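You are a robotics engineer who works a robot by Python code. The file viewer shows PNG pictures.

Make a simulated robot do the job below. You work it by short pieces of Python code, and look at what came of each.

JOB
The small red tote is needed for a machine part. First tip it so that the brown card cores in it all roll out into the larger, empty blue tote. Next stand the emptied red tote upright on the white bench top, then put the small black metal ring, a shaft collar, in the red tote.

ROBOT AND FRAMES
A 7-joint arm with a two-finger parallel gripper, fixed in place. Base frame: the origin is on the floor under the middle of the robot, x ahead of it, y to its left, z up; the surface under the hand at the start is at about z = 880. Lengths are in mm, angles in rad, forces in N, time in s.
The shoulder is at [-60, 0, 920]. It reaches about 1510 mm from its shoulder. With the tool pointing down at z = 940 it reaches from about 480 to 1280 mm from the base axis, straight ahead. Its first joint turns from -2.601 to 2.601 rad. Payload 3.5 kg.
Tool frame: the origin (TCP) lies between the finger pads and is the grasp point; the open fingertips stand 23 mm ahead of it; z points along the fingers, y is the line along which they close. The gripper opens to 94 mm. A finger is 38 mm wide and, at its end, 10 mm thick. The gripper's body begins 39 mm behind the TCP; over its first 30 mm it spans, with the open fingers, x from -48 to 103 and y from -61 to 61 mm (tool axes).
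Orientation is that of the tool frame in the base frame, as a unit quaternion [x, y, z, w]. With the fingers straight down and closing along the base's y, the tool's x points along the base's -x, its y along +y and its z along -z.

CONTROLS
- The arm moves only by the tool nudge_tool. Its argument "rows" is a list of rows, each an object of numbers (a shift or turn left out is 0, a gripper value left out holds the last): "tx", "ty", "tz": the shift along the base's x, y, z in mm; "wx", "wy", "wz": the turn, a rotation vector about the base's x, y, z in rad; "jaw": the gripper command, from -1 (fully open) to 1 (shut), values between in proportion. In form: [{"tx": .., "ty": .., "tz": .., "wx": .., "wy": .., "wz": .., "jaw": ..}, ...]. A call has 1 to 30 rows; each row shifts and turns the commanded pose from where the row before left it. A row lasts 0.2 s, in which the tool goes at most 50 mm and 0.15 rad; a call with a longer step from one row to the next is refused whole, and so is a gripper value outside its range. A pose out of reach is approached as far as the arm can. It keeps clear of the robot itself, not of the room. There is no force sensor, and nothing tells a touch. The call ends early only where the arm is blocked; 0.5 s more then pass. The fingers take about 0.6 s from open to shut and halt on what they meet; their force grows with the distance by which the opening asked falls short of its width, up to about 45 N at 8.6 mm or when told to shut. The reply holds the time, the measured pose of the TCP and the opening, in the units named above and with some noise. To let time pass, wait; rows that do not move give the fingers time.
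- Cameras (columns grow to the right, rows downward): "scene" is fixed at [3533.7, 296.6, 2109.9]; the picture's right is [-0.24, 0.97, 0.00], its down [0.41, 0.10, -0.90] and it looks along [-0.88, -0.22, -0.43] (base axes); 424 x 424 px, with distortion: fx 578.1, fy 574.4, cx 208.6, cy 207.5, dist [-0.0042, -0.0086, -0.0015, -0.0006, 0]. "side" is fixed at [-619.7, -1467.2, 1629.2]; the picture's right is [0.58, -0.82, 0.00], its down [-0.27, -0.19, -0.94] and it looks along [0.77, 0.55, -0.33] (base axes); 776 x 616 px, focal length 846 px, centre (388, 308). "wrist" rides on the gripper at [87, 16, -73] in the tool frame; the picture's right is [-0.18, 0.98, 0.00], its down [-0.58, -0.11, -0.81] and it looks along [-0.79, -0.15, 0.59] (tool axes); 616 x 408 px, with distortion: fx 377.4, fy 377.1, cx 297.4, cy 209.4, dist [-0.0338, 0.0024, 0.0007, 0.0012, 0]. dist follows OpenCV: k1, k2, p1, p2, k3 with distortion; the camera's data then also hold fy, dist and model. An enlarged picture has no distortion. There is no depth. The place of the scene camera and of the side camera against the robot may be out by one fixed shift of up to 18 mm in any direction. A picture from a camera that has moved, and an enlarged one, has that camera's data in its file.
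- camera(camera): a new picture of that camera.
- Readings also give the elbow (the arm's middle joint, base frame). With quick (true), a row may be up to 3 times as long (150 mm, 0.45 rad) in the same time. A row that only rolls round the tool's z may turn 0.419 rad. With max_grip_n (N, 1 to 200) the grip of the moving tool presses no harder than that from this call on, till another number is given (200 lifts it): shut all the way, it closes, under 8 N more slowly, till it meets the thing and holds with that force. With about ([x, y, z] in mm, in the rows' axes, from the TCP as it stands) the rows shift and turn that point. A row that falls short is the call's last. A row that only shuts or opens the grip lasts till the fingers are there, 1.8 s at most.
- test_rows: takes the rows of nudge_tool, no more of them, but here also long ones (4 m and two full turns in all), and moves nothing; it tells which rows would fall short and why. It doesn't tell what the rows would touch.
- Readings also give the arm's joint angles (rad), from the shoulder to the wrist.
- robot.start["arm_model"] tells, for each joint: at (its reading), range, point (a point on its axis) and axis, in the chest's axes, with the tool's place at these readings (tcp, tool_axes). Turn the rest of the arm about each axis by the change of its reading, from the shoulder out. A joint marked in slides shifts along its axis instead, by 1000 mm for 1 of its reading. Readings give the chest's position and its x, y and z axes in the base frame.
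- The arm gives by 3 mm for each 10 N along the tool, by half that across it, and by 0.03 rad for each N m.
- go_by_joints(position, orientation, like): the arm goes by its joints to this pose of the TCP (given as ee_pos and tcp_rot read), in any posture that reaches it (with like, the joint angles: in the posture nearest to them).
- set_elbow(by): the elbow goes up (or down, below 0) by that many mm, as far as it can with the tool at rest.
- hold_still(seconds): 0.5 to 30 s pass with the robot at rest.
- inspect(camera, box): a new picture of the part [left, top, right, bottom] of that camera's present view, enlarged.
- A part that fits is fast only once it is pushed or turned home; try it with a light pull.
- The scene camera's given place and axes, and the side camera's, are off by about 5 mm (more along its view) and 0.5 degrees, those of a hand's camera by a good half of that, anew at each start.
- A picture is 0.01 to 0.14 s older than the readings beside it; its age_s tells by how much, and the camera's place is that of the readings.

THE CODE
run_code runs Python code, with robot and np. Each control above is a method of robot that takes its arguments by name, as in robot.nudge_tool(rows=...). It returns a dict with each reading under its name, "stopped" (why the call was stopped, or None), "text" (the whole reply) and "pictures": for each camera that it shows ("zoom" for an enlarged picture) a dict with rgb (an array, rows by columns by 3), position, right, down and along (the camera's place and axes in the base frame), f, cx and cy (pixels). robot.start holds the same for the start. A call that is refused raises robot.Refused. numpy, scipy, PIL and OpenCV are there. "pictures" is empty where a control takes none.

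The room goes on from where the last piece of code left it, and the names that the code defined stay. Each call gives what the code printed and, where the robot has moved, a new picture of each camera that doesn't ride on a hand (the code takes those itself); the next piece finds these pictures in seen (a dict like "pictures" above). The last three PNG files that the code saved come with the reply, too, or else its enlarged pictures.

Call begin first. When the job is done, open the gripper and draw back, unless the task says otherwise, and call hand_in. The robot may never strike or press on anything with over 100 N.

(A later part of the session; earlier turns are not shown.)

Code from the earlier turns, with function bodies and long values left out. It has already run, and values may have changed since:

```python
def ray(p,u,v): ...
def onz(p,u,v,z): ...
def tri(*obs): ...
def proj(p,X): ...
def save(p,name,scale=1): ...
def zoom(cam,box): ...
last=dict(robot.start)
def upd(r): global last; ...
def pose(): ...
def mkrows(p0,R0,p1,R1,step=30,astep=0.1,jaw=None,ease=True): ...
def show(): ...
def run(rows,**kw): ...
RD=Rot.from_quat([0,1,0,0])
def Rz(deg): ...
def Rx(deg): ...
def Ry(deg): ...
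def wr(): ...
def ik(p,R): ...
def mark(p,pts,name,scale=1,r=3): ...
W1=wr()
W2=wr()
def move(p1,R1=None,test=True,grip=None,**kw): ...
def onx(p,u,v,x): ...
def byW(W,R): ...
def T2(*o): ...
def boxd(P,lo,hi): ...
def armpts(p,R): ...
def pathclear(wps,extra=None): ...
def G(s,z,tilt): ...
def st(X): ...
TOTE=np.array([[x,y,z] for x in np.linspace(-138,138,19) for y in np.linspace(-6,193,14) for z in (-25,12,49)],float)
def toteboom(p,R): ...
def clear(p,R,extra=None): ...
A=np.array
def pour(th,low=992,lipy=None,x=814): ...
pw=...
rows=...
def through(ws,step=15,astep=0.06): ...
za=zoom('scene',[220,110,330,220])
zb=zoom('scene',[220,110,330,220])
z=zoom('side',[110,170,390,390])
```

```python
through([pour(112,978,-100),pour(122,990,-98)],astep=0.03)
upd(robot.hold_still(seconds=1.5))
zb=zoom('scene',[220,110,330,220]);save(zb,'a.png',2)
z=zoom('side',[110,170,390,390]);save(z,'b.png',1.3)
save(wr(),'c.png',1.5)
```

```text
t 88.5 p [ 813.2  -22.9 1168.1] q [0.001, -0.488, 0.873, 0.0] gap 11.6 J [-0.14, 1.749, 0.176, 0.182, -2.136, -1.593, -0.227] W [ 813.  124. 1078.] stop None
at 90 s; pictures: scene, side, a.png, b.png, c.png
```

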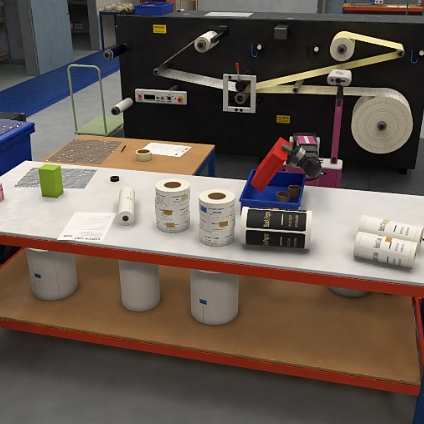

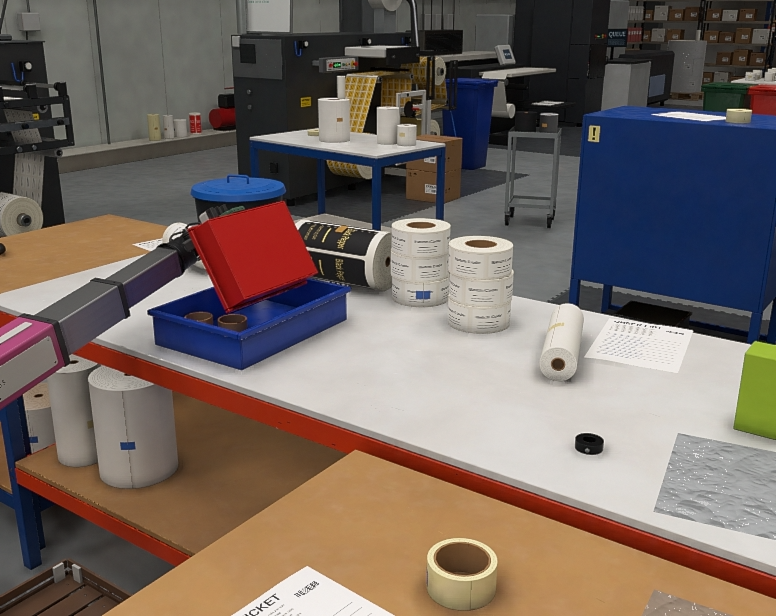

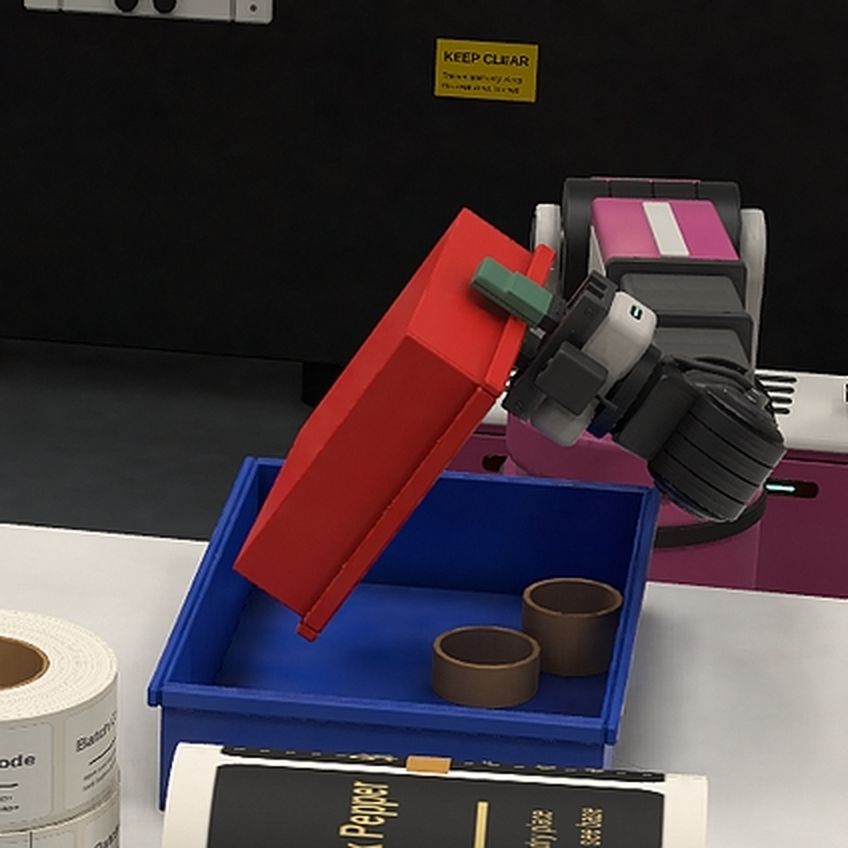

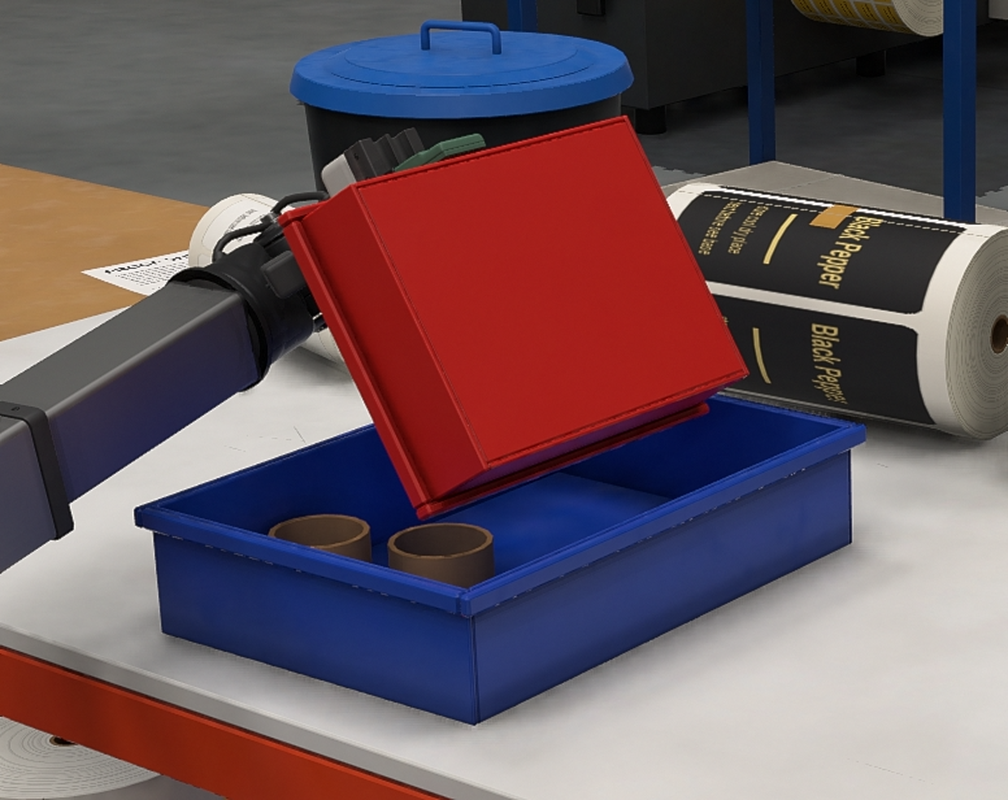

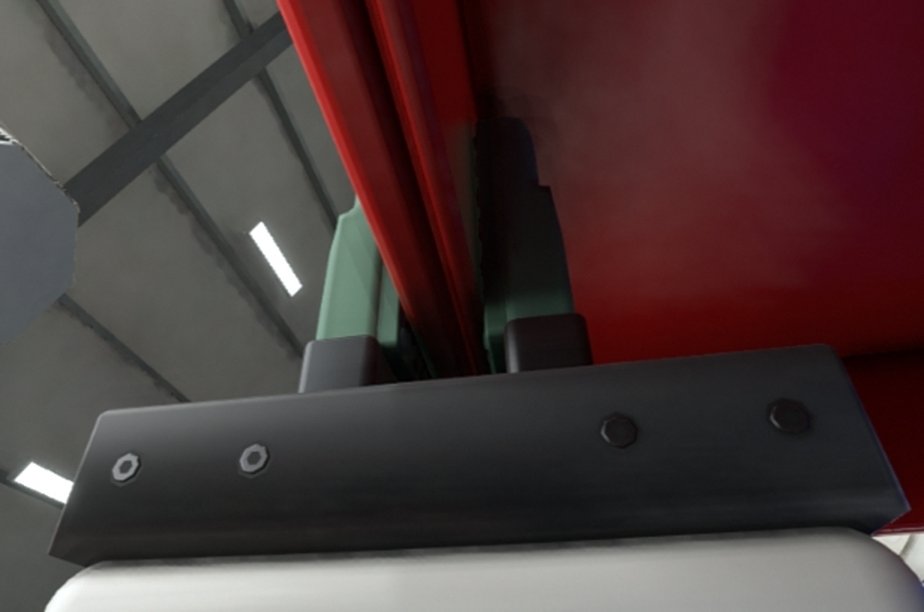

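```python
back=[pour(110,1000,-98),pour(90,1000,-90),pour(75),pour(60),pour(45),pour(30),pour(15),pour(0,995)]
rest=[(A([800,-600,1055]),Ry(-7)*RD),(A([780,-620,945]),RD)]
pathclear([pose()]+back+rest,TOTE)
through(back,step=20,astep=0.09)
move(*rest[0],step=30,jaw=1)
move(*rest[1],step=20,jaw=1)
z=zoom('side',[240,260,520,470]);save(z,'a.png',1.5)
z=zoom('scene',[140,120,250,210]);save(z,'b.png',2)
Wg=wr();save(Wg,'c.png',1.5)
```

```text
[ 814.  -59. 1190.] {'bench': 107, 'blue': 28, 'brown': 570, 't_bench': 116, 't_blue': 26, 't_brown': 460, 't_minz': 990, 't_boom': 87} L 895 904 j6 91.4 91.5
[ 814. -115. 1193.] {'bench': 142, 'blue': 66, 'brown': 558, 't_bench': 123, 't_blue': 33, 't_brown': 456, 't_minz': 997, 't_boom': 92} L 904 917 j6 91.5 93.6
[ 814. -135. 1193.] {'bench': 180, 'blue': 109, 'brown': 552, 't_bench': 117, 't_blue': 27, 't_brown': 457, 't_minz': 991, 't_boom': 87} L 917 921 j6 93.6 94.2
[ 814. -155. 1191.] {'bench': 208, 'blue': 141, 'brown': 543, 't_bench': 116, 't_blue': 26, 't_brown': 477, 't_minz': 990, 't_boom': 77} L 921 927 j6 94.2 95.1
[ 814. -167. 1178.] {'bench': 232, 'blue': 155, 'brown': 532, 't_bench': 116, 't_blue': 26, 't_brown': 478, 't_minz': 990, 't_boom': 71} L 927 928 j6 95.1 96.1
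[ 814. -177. 1149.] {'bench': 224, 'blue': 134, 'brown': 516, 't_bench': 116, 't_blue': 26, 't_brown': 456, 't_minz': 990, 't_boom': 65} L 928 931 j6 96.1 98.9
[ 814. -176. 1110.] {'bench': 195, 'blue': 105, 'brown': 494, 't_bench': 116, 't_blue': 26, 't_brown': 446, 't_minz': 990, 't_boom': 64} L 927 931 j6 98.9 100.6
[ 814. -163. 1060.] {'bench': 161, 'blue': 71, 'brown': 476, 't_bench': 117, 't_blue': 27, 't_brown': 446, 't_minz': 991, 't_boom': 64} L 922 927 j6 100.6 102.8
[ 800 -600 1055] {'bench': 155, 'blue': 70, 'brown': 273, 't_bench': 115, 't_blue': 27, 't_brown': 197, 't_minz': 989, 't_boom': 59} L 922 1075 j6 100.8 102.8
[ 780 -620  945] {'bench': 48, 'blue': 186, 'brown': 196, 't_bench': 22, 't_blue': 190, 't_brown': 116, 't_minz': 896, 't_boom': 59} L 1062 1075 j6 100.7 100.8
t 95.4 p [ 814.1 -164.5 1058.4] q [-0.001, 0.998, -0.002, 0.061] gap 11.6 J [0.19, 1.915, 0.188, 0.194, 0.019, -1.792, -0.185] W [ 793. -164. 1229.] stop None
t 99.7 p [ 802.1 -600.1 1057.9] q [0.003, 0.998, 0.003, 0.059] gap 11.6 J [0.62, 1.862, 0.267, 0.272, 0.073, -1.768, -0.597] W [ 782. -601. 1229.] stop None
t 101.7 p [ 778.  -620.7  945.4] q [-0.001, 1.0, -0.001, 0.004] gap 11.6 J [0.637, 1.759, 0.258, 0.262, 0.005, -1.752, -0.637] W [ 777. -620. 1117.] stop None
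at 102 s; pictures: scene, side, a.png, b.png, c.png
```

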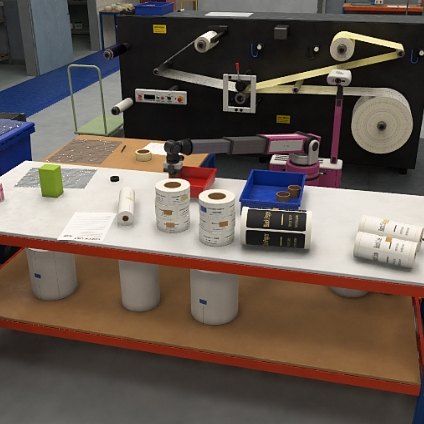

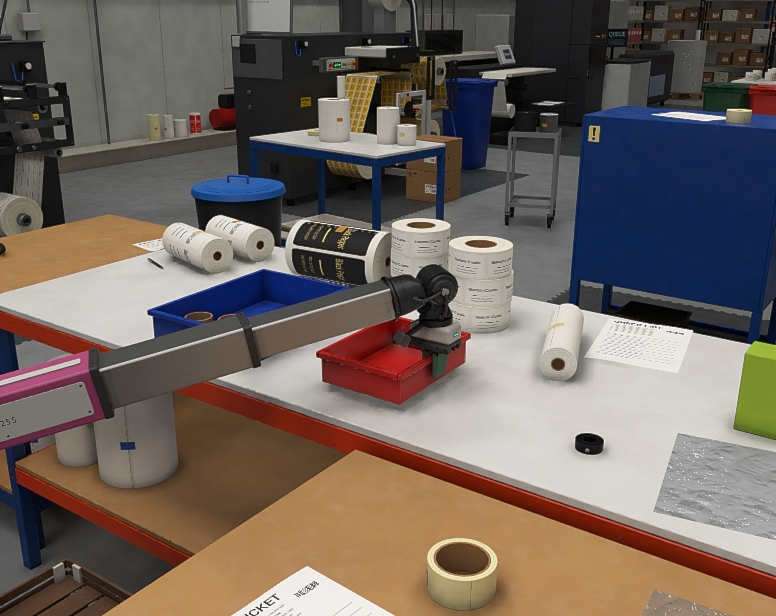

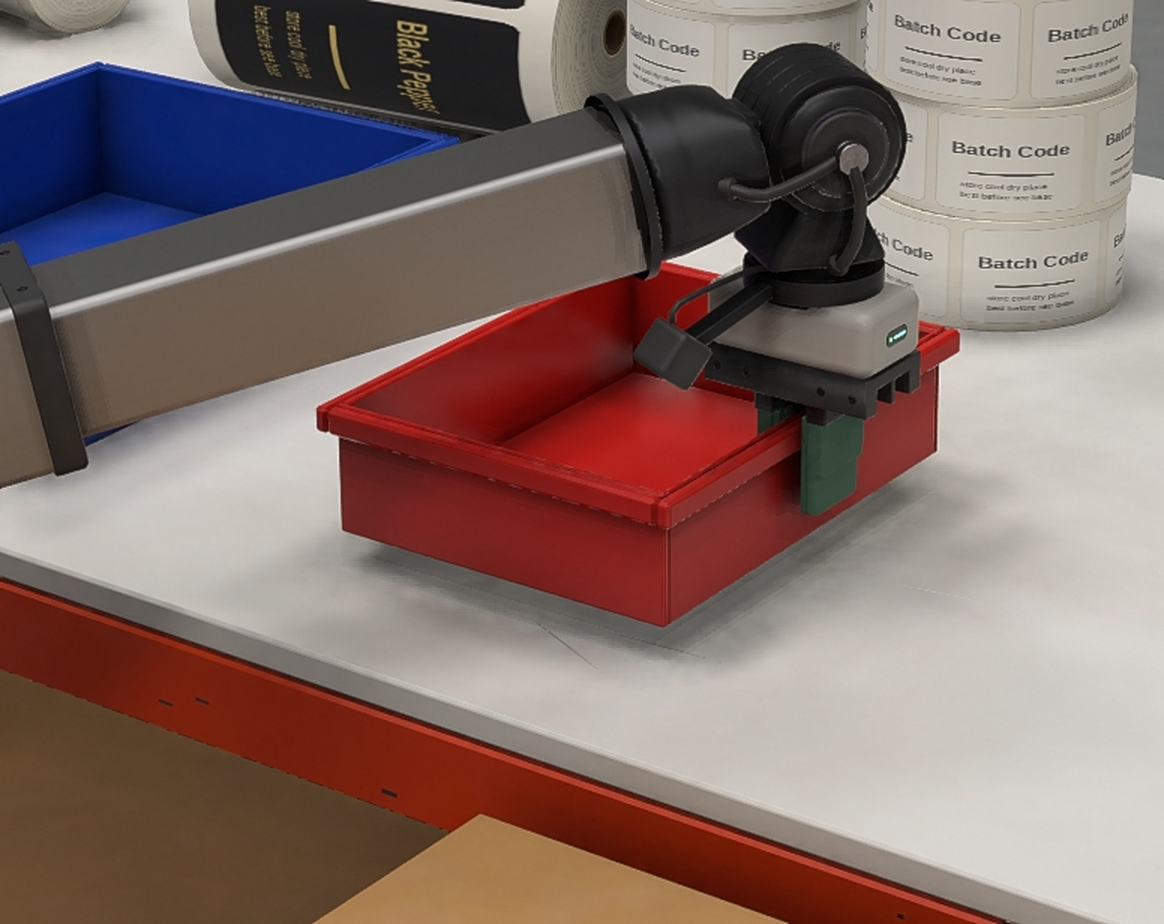

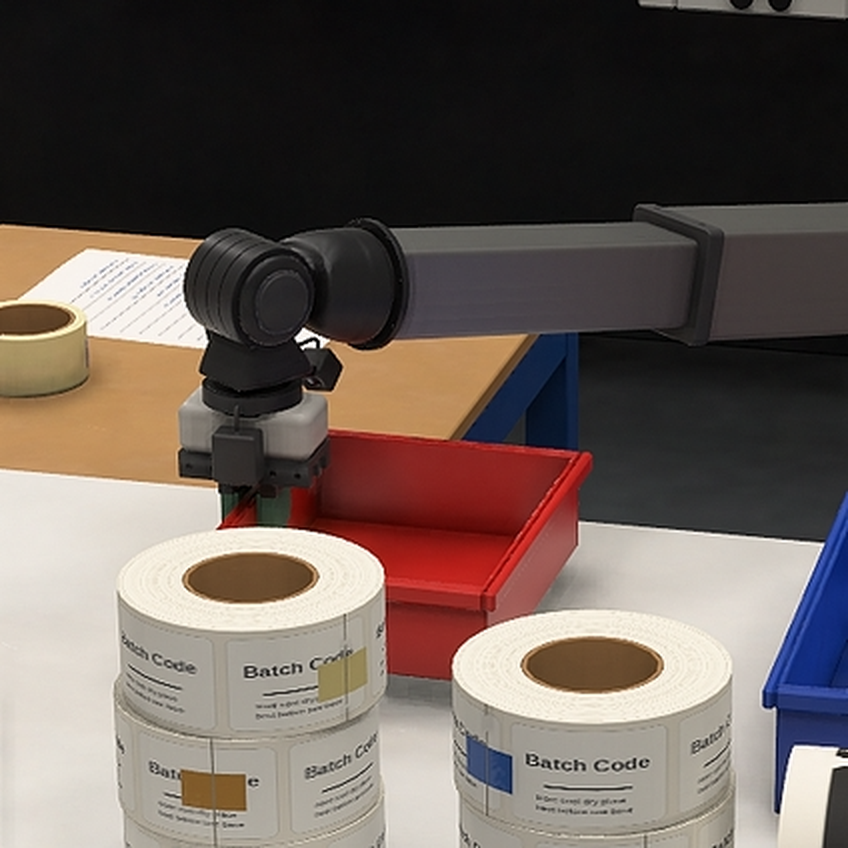

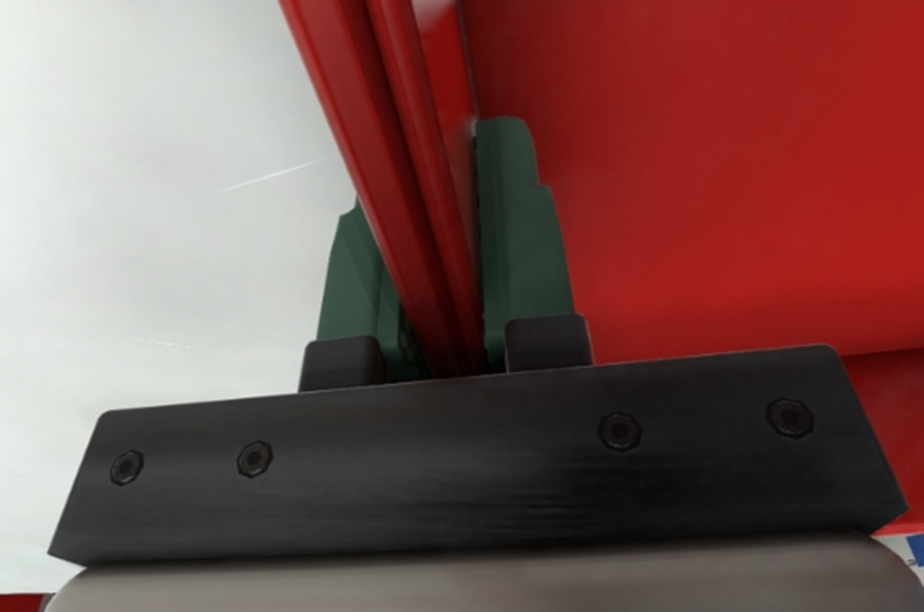

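```python
move([778,-620.5,927],RD,step=6,jaw=1)
ims=[]
for i in range(3):
    run([dict(tz=-1.5,jaw=1)]*2)
    ims.append(zoom('side',[305,330,475,420])['rgb'])
save(np.vstack(ims),'a.png',1.1)
```

```text
t 103.2 p [ 777.  -619.8  926.5] q [0.0, 1.0, 0.004, 0.0] gap 11.6 J [0.637, 1.742, 0.257, 0.262, 0.003, -1.745, -0.635] W [ 777. -621. 1098.] stop None
t 103.8 p [ 778.4 -620.7  925.7] q [-0.001, 1.0, 0.004, 0.0] gap 11.6 J [0.637, 1.74, 0.257, 0.262, 0.005, -1.745, -0.637] W [ 778. -622. 1098.] stop None
t 104.4 p [ 778.4 -620.8  925.7] q [-0.001, 1.0, 0.004, 0.0] gap 11.6 J [0.637, 1.74, 0.258, 0.262, 0.005, -1.745, -0.637] W [ 778. -622. 1098.] stop None
t 104.9 p [ 778.4 -620.8  925.7] q [-0.001, 1.0, 0.004, 0.0] gap 11.6 J [0.637, 1.74, 0.258, 0.262, 0.005, -1.745, -0.637] W [ 778. -622. 1098.] stop None
at 105 s; pictures: scene, side
```

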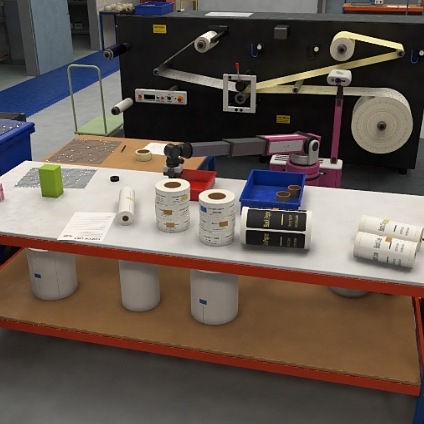

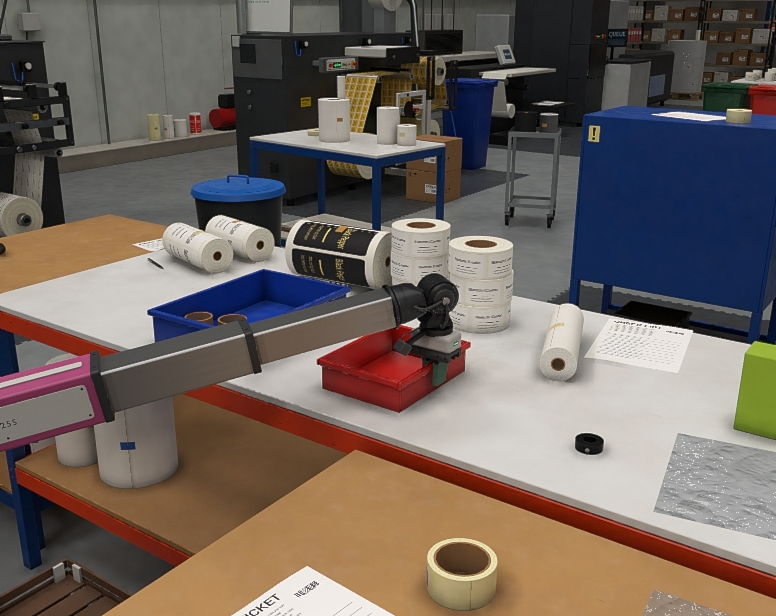

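```python
print(last['text'])
z=zoom('side',[305,330,475,420]);save(z,'d.png',1.6)
save(wr(),'e.png',1.5)
```

```text
t: 104.9
ee_pos: [778.4, -620.8, 925.7]
tcp_rot: [-0.001, 1.0, 0.004, 0.0]
finger_gap: 11.6
joint angles: [0.637, 1.74, 0.258, 0.262, 0.005, -1.745, -0.637]
elbow: [699.7, -564.2, 1085.2]
joints allow a turn about the tool's z of: [3.491, -2.269]
chest position: [-60.5, 0.5, 918.5]
chest axes: [[1.0, -0.0001, 0.0006], [0.0001, 1.0, 0.0003], [-0.0006, -0.0003, 1.0]]
at 105 s; pictures: d.png, e.png
```

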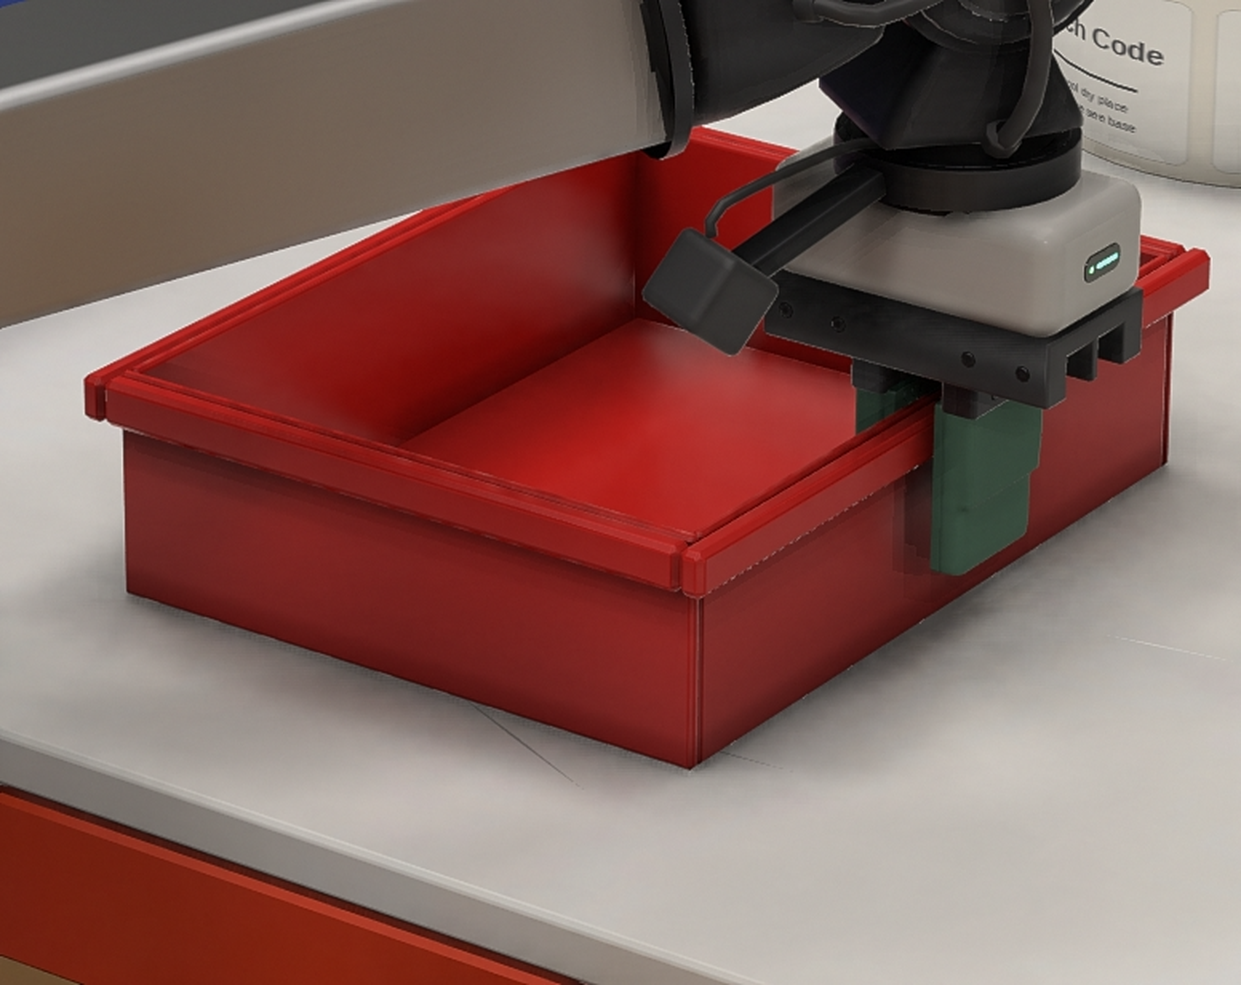

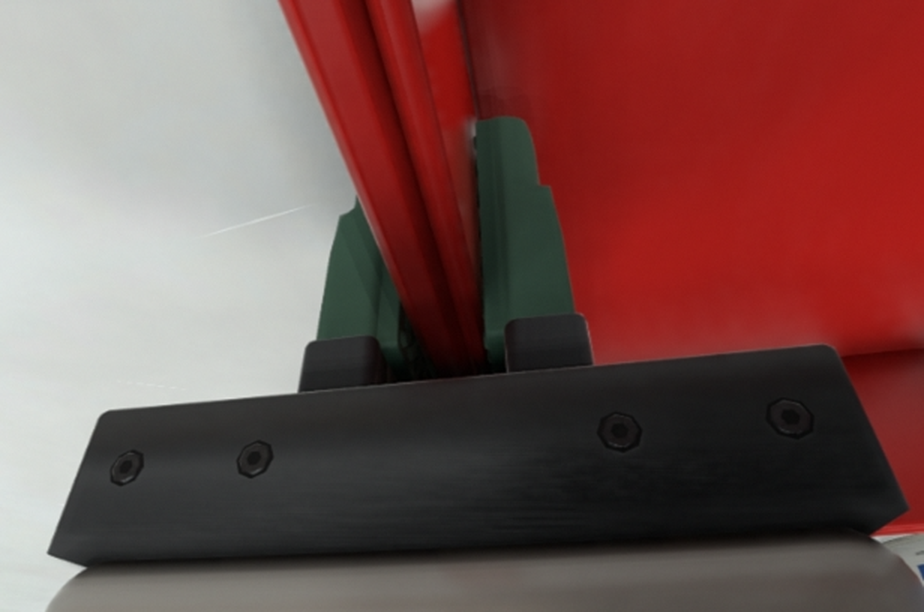

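```python
run([dict(tz=1,jaw=1)])
run([dict(jaw=0.0)])
p,R=pose()
move([p[0],p[1],1010],RD,step=15,jaw=0.0)
Rc=Rz(-20)*RD
move([700,-965,965],Rc,step=35,jaw=-1)
W20=wr();save(W20,'a.png',2)
z=zoom('side',[305,310,635,480]);save(z,'b.png',1.6)
```

```text
t 105.2 p [ 778.4 -620.8  925.7] q [-0.001, 1.0, 0.004, 0.0] gap 11.6 J [0.637, 1.74, 0.258, 0.262, 0.005, -1.745, -0.637] W [ 778. -622. 1098.] stop None
t 106.0 p [ 778.5 -619.2  916.7] q [-0.001, 1.0, 0.002, -0.001] gap 46.7 J [0.635, 1.731, 0.257, 0.26, 0.0, -1.737, -0.637] W [ 779. -620. 1089.] stop None
t 108.1 p [ 778.8 -617.1 1011.4] q [-0.001, 1.0, -0.003, -0.001] gap 46.7 J [0.634, 1.819, 0.265, 0.269, -0.005, -1.817, -0.637] W [ 779. -616. 1183.] stop None
t 111.7 p [ 699.1 -967.6  964.7] q [0.174, 0.985, 0.0, 0.001] gap 93.6 J [0.904, 1.747, 0.353, 0.356, 0.002, -1.744, -0.555] W [ 699. -968. 1137.] stop None
at 112 s; pictures: scene, side, a.png, b.png
```

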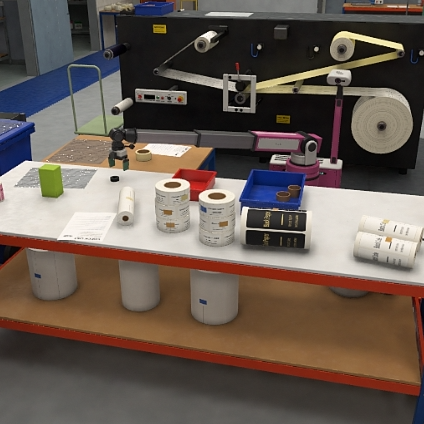

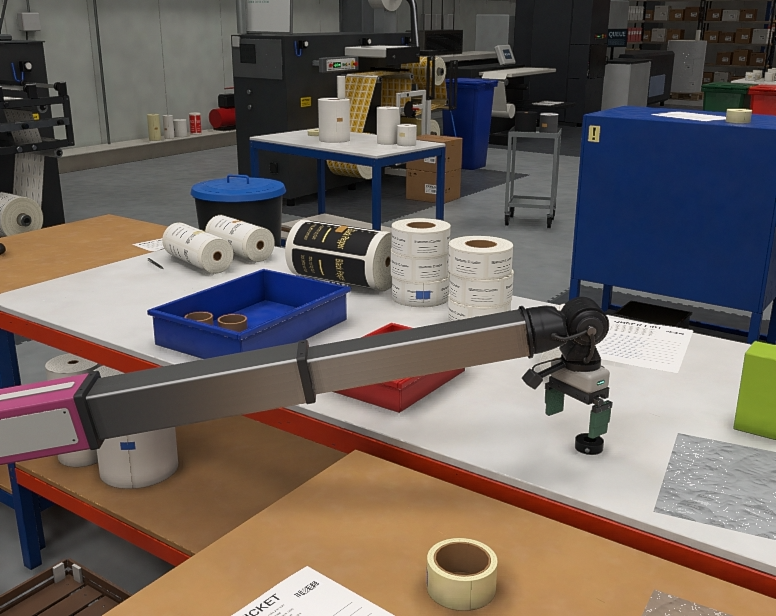

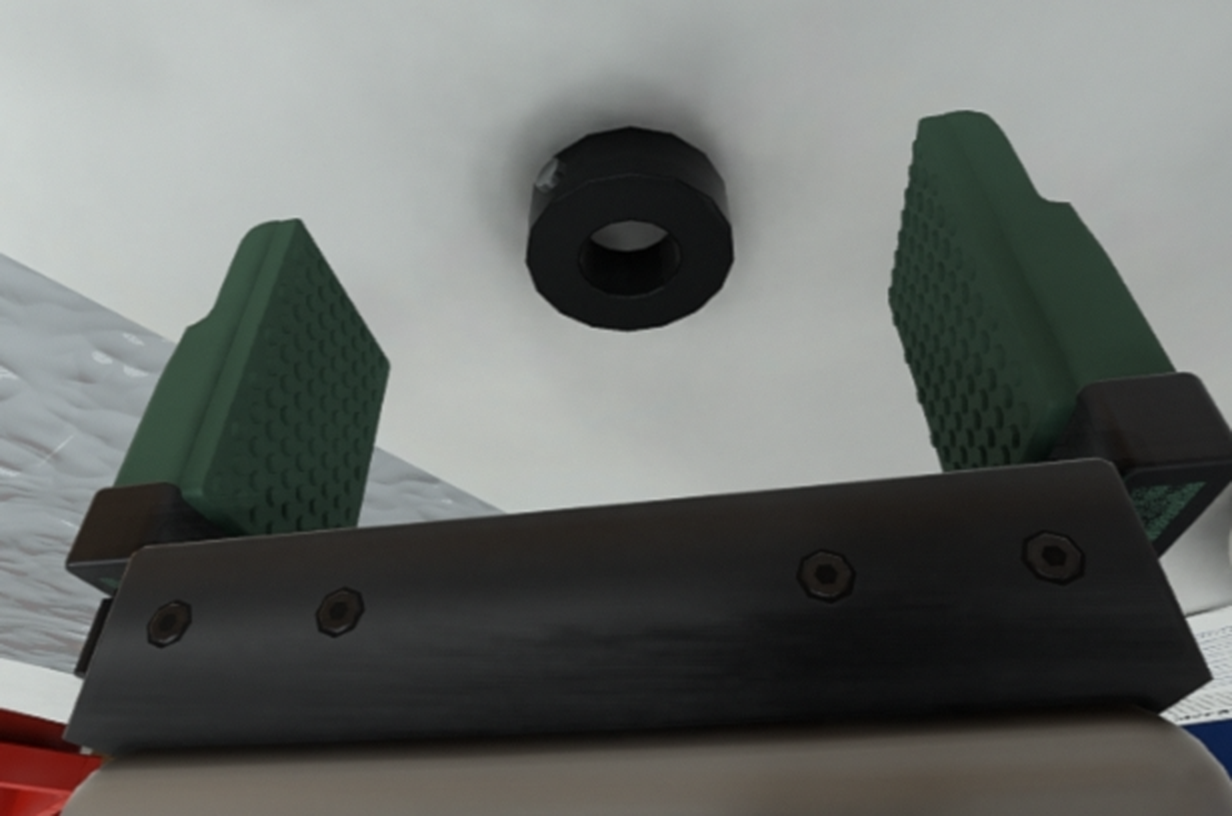

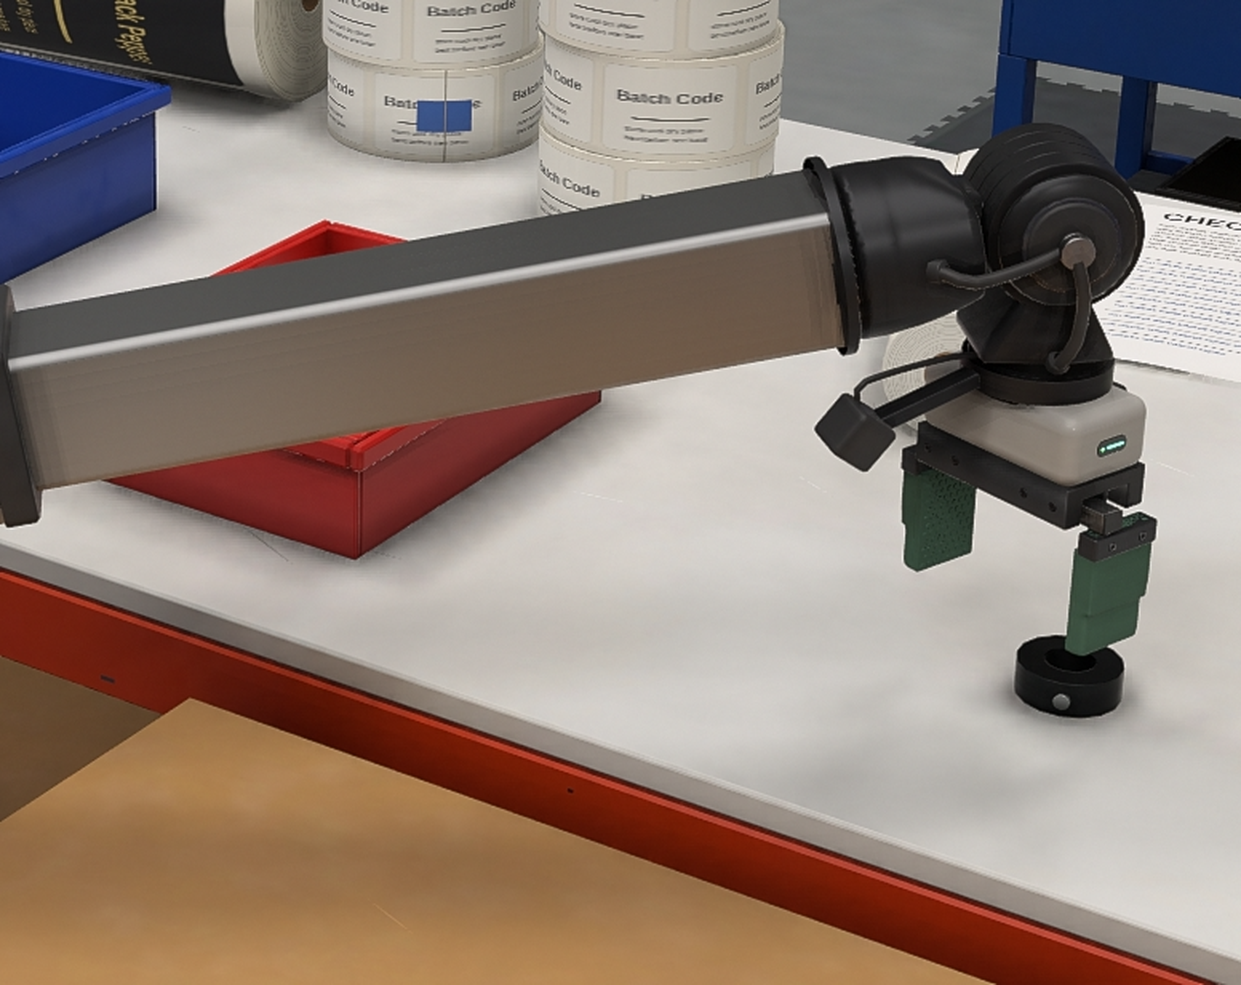

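```python
X,e=T2((W1,574.5,215),(W2,597,344),(W20,630,257));print(X,e)
for z in (893,896): print(onz(W20,630/2,257/2,z),onz(W20,526/2,258/2,z),onz(W20,734/2,256/2,z),onz(W20,630/2,330/2,z),onz(W20,630/2,174/2,z))
print('screw',onz(W20,547/2,175/2,886)-X)
Rc=Rz(8)*RD
move([X[0],X[1],935],Rc,step=15,jaw=-0.75)
W21=wr();save(W21,'a.png',2)
z=zoom('side',[520,370,660,470]);save(z,'b.png',1.2)
```

```text
[ 738.726 -979.575  891.674] [0.5, 0.5, 1.0]
[ 738.938 -979.262  893.   ] [  725.818 -1001.991   893.   ] [ 751.967 -956.539  893.   ] [ 762.72  -992.123  893.   ] [ 717.139 -967.472  893.   ]
[ 736.524 -978.057  896.   ] [  723.677 -1000.315   896.   ] [ 749.283 -955.806  896.   ] [ 759.813 -990.652  896.   ] [ 715.178 -966.512  896.   ]
screw [-26.815  -7.199  -5.674]
t 113.6 p [ 740.4 -980.1  934.6] q [-0.068, 0.998, 0.004, 0.002] gap 81.5 J [0.887, 1.719, 0.368, 0.372, 0.005, -1.724, -1.021] W [ 740. -982. 1107.] stop None
at 114 s; pictures: scene, side, a.png, b.png
```

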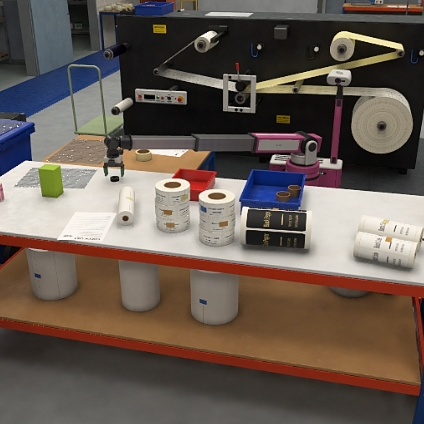

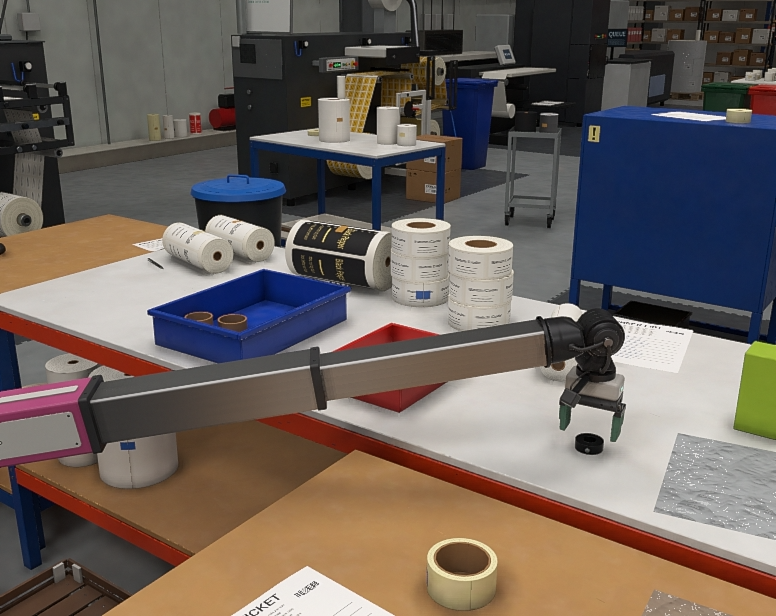

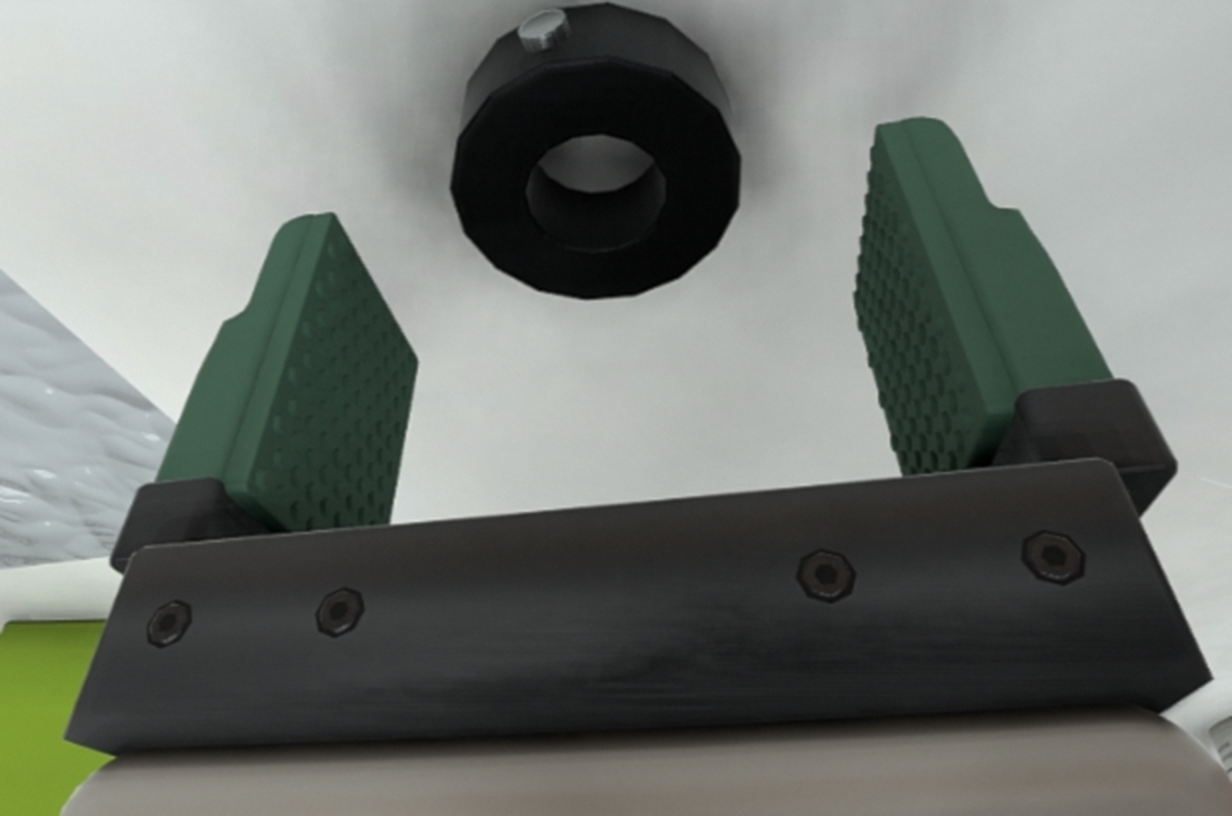

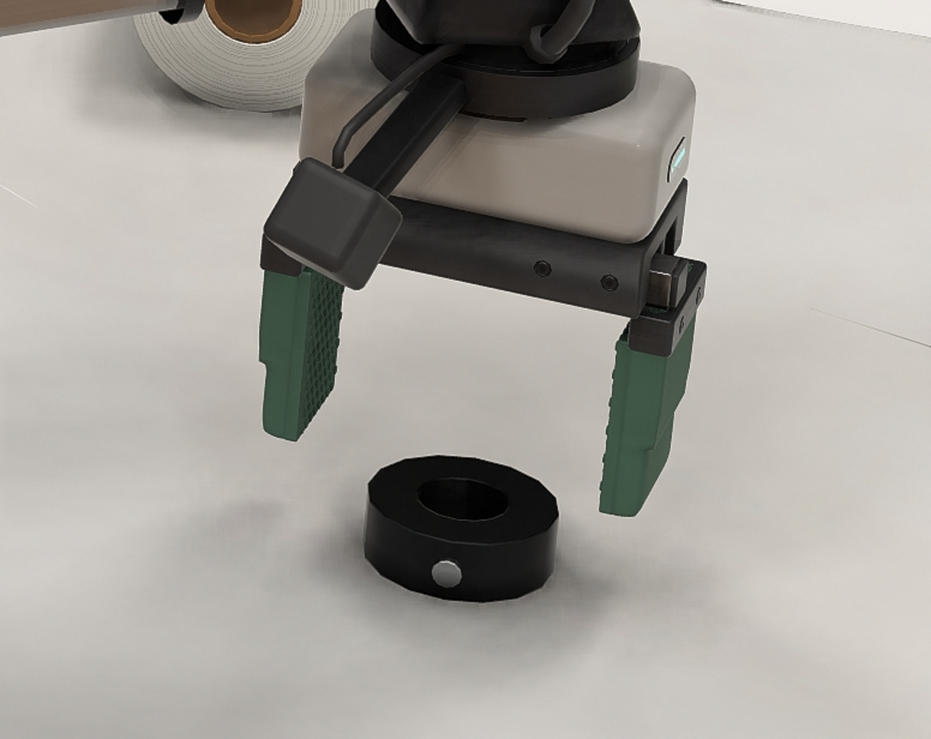

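```python
X,e=T2((W1,574.5,215),(W2,597,344),(W20,630,257),(W21,596,187));print(X,e,onz(W21,596/2,187/2,894))
move([738,-979,902],Rc,step=8,jaw=-0.75)
za=zoom('side',[520,370,660,470])
run([dict(jaw=1)])
upd(robot.hold_still(seconds=0.6));show()
zg=pose()[0][2]
run([dict(tz=5,jaw=1)]*5)
zb=zoom('side',[520,370,660,470])
save(np.hstack([za['rgb'],zb['rgb']]),'a.png')
save(wr(),'b.png',1.5)
```

```text
[ 738.335 -979.321  892.088] [0.5, 0.5, 1.0, 0.2] [ 736.714 -979.104  894.   ]
t 115.4 p [ 738.2 -979.   903.2] q [-0.072, 0.997, 0.0, -0.002] gap 81.5 J [0.885, 1.695, 0.365, 0.367, -0.005, -1.696, -1.028] W [ 739. -979. 1075.] stop None
t 116.4 p [ 738.2 -978.6  903.3] q [-0.071, 0.997, -0.003, -0.002] gap 51.2 J [0.885, 1.695, 0.363, 0.367, -0.005, -1.691, -1.028] W [ 739. -978. 1075.] stop None
t 117.0 p [ 738.  -979.2  903.2] q [-0.07, 0.998, 0.0, -0.001] gap 51.2 J [0.885, 1.695, 0.365, 0.368, -0.005, -1.696, -1.028] W [ 738. -979. 1075.] stop None
t 118.4 p [ 739.6 -977.2  926.7] q [-0.069, 0.998, -0.001, -0.001] gap 51.2 J [0.885, 1.714, 0.365, 0.368, -0.005, -1.71, -1.026] W [ 740. -977. 1099.] stop None
at 118 s; pictures: scene, side, a.png, b.png
```

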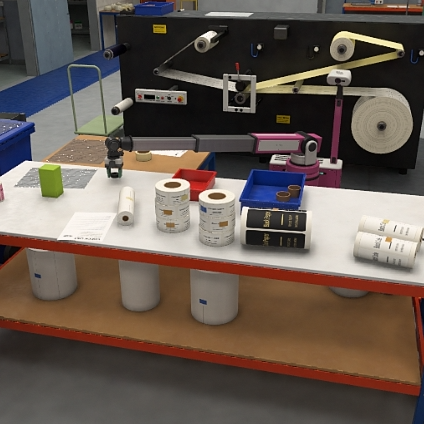

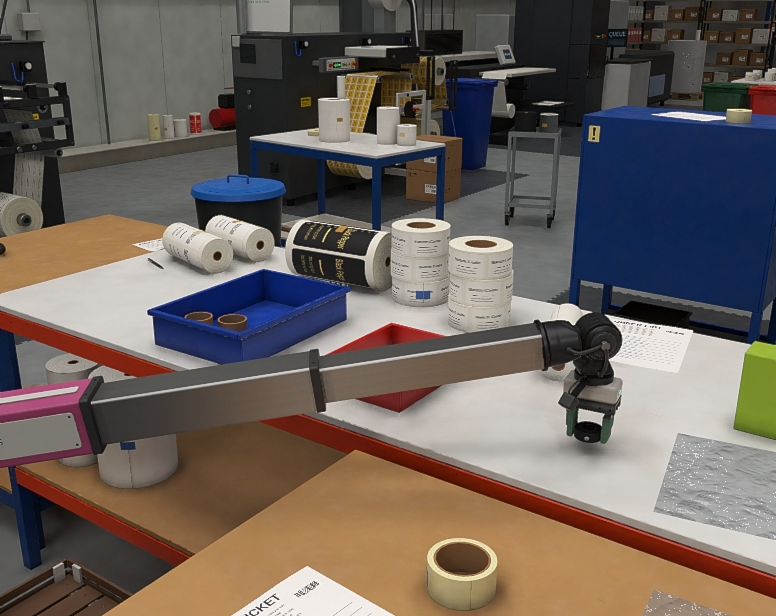

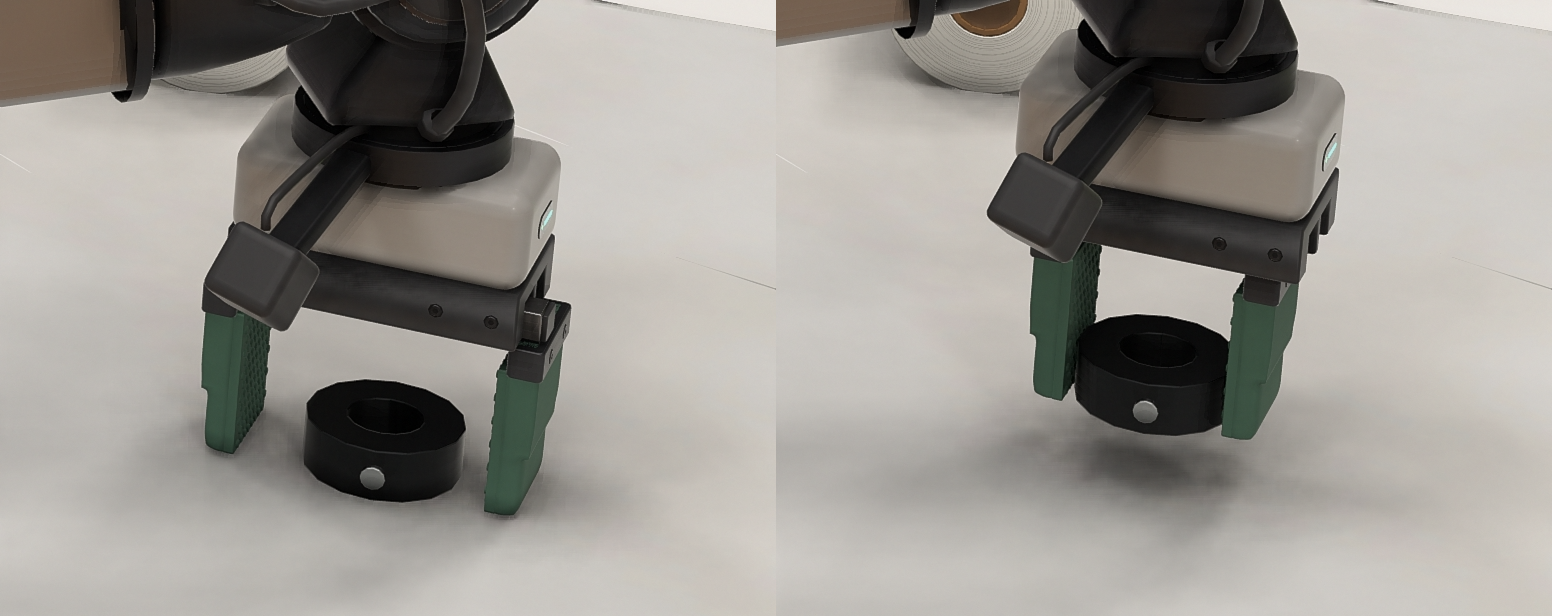

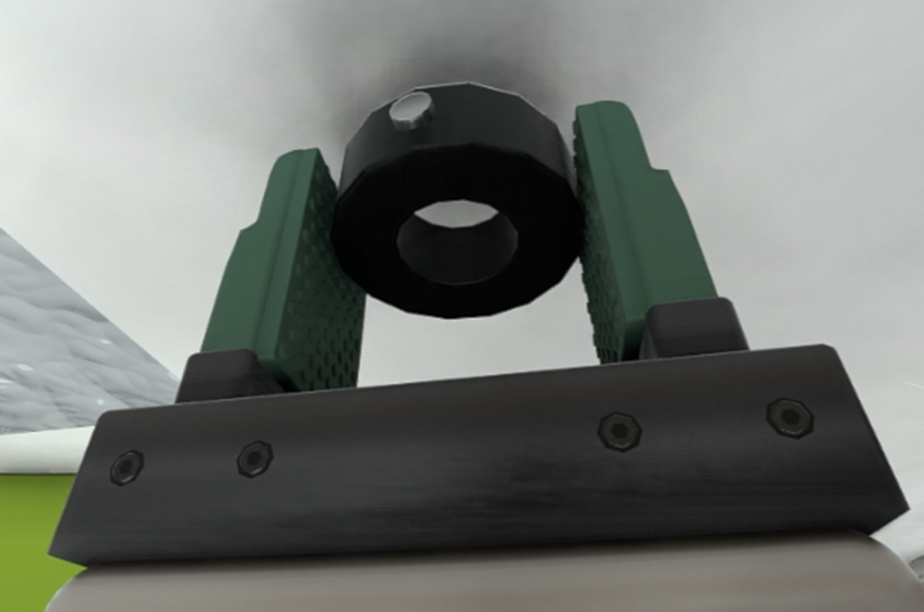

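```python
move([740,-975,1005],Rc,step=20,jaw=1)
pathclear([pose(),(A([785,-527,1005]),RD),(A([785,-527,907]),RD)])
move([785,-527,1005],RD,step=30,jaw=1)
move([785,-527,935],RD,step=15,jaw=1)
W22=wr();save(W22,'a.png',1.5)
z=zoom('side',[290,250,490,420]);save(z,'b.png',1.4)
```

```text
t 120.0 p [ 737.6 -976.4 1004.6] q [-0.069, 0.998, -0.002, -0.001] gap 51.2 J [0.883, 1.773, 0.372, 0.375, -0.005, -1.772, -1.026] W [ 738. -976. 1177.] stop None
[ 785 -527 1005] {'bench': 107, 'blue': 153, 'brown': 171} L 1028 1286 j6 101.4 104.5
[ 785 -527  907] {'bench': 10, 'blue': 131, 'brown': 176} L 1008 1028 j6 99.1 104.5
t 124.6 p [ 783.6 -526.7 1006.1] q [-0.005, 1.0, 0.002, -0.002] gap 51.2 J [0.559, 1.826, 0.243, 0.246, -0.002, -1.829, -0.569] W [ 784. -527. 1178.] stop None
t 126.4 p [ 786.3 -526.9  933.8] q [0.003, 1.0, -0.002, 0.004] gap 51.2 J [0.557, 1.756, 0.234, 0.237, 0.0, -1.749, -0.55] W [ 785. -526. 1106.] stop None
at 126 s; pictures: scene, side, a.png, b.png
```

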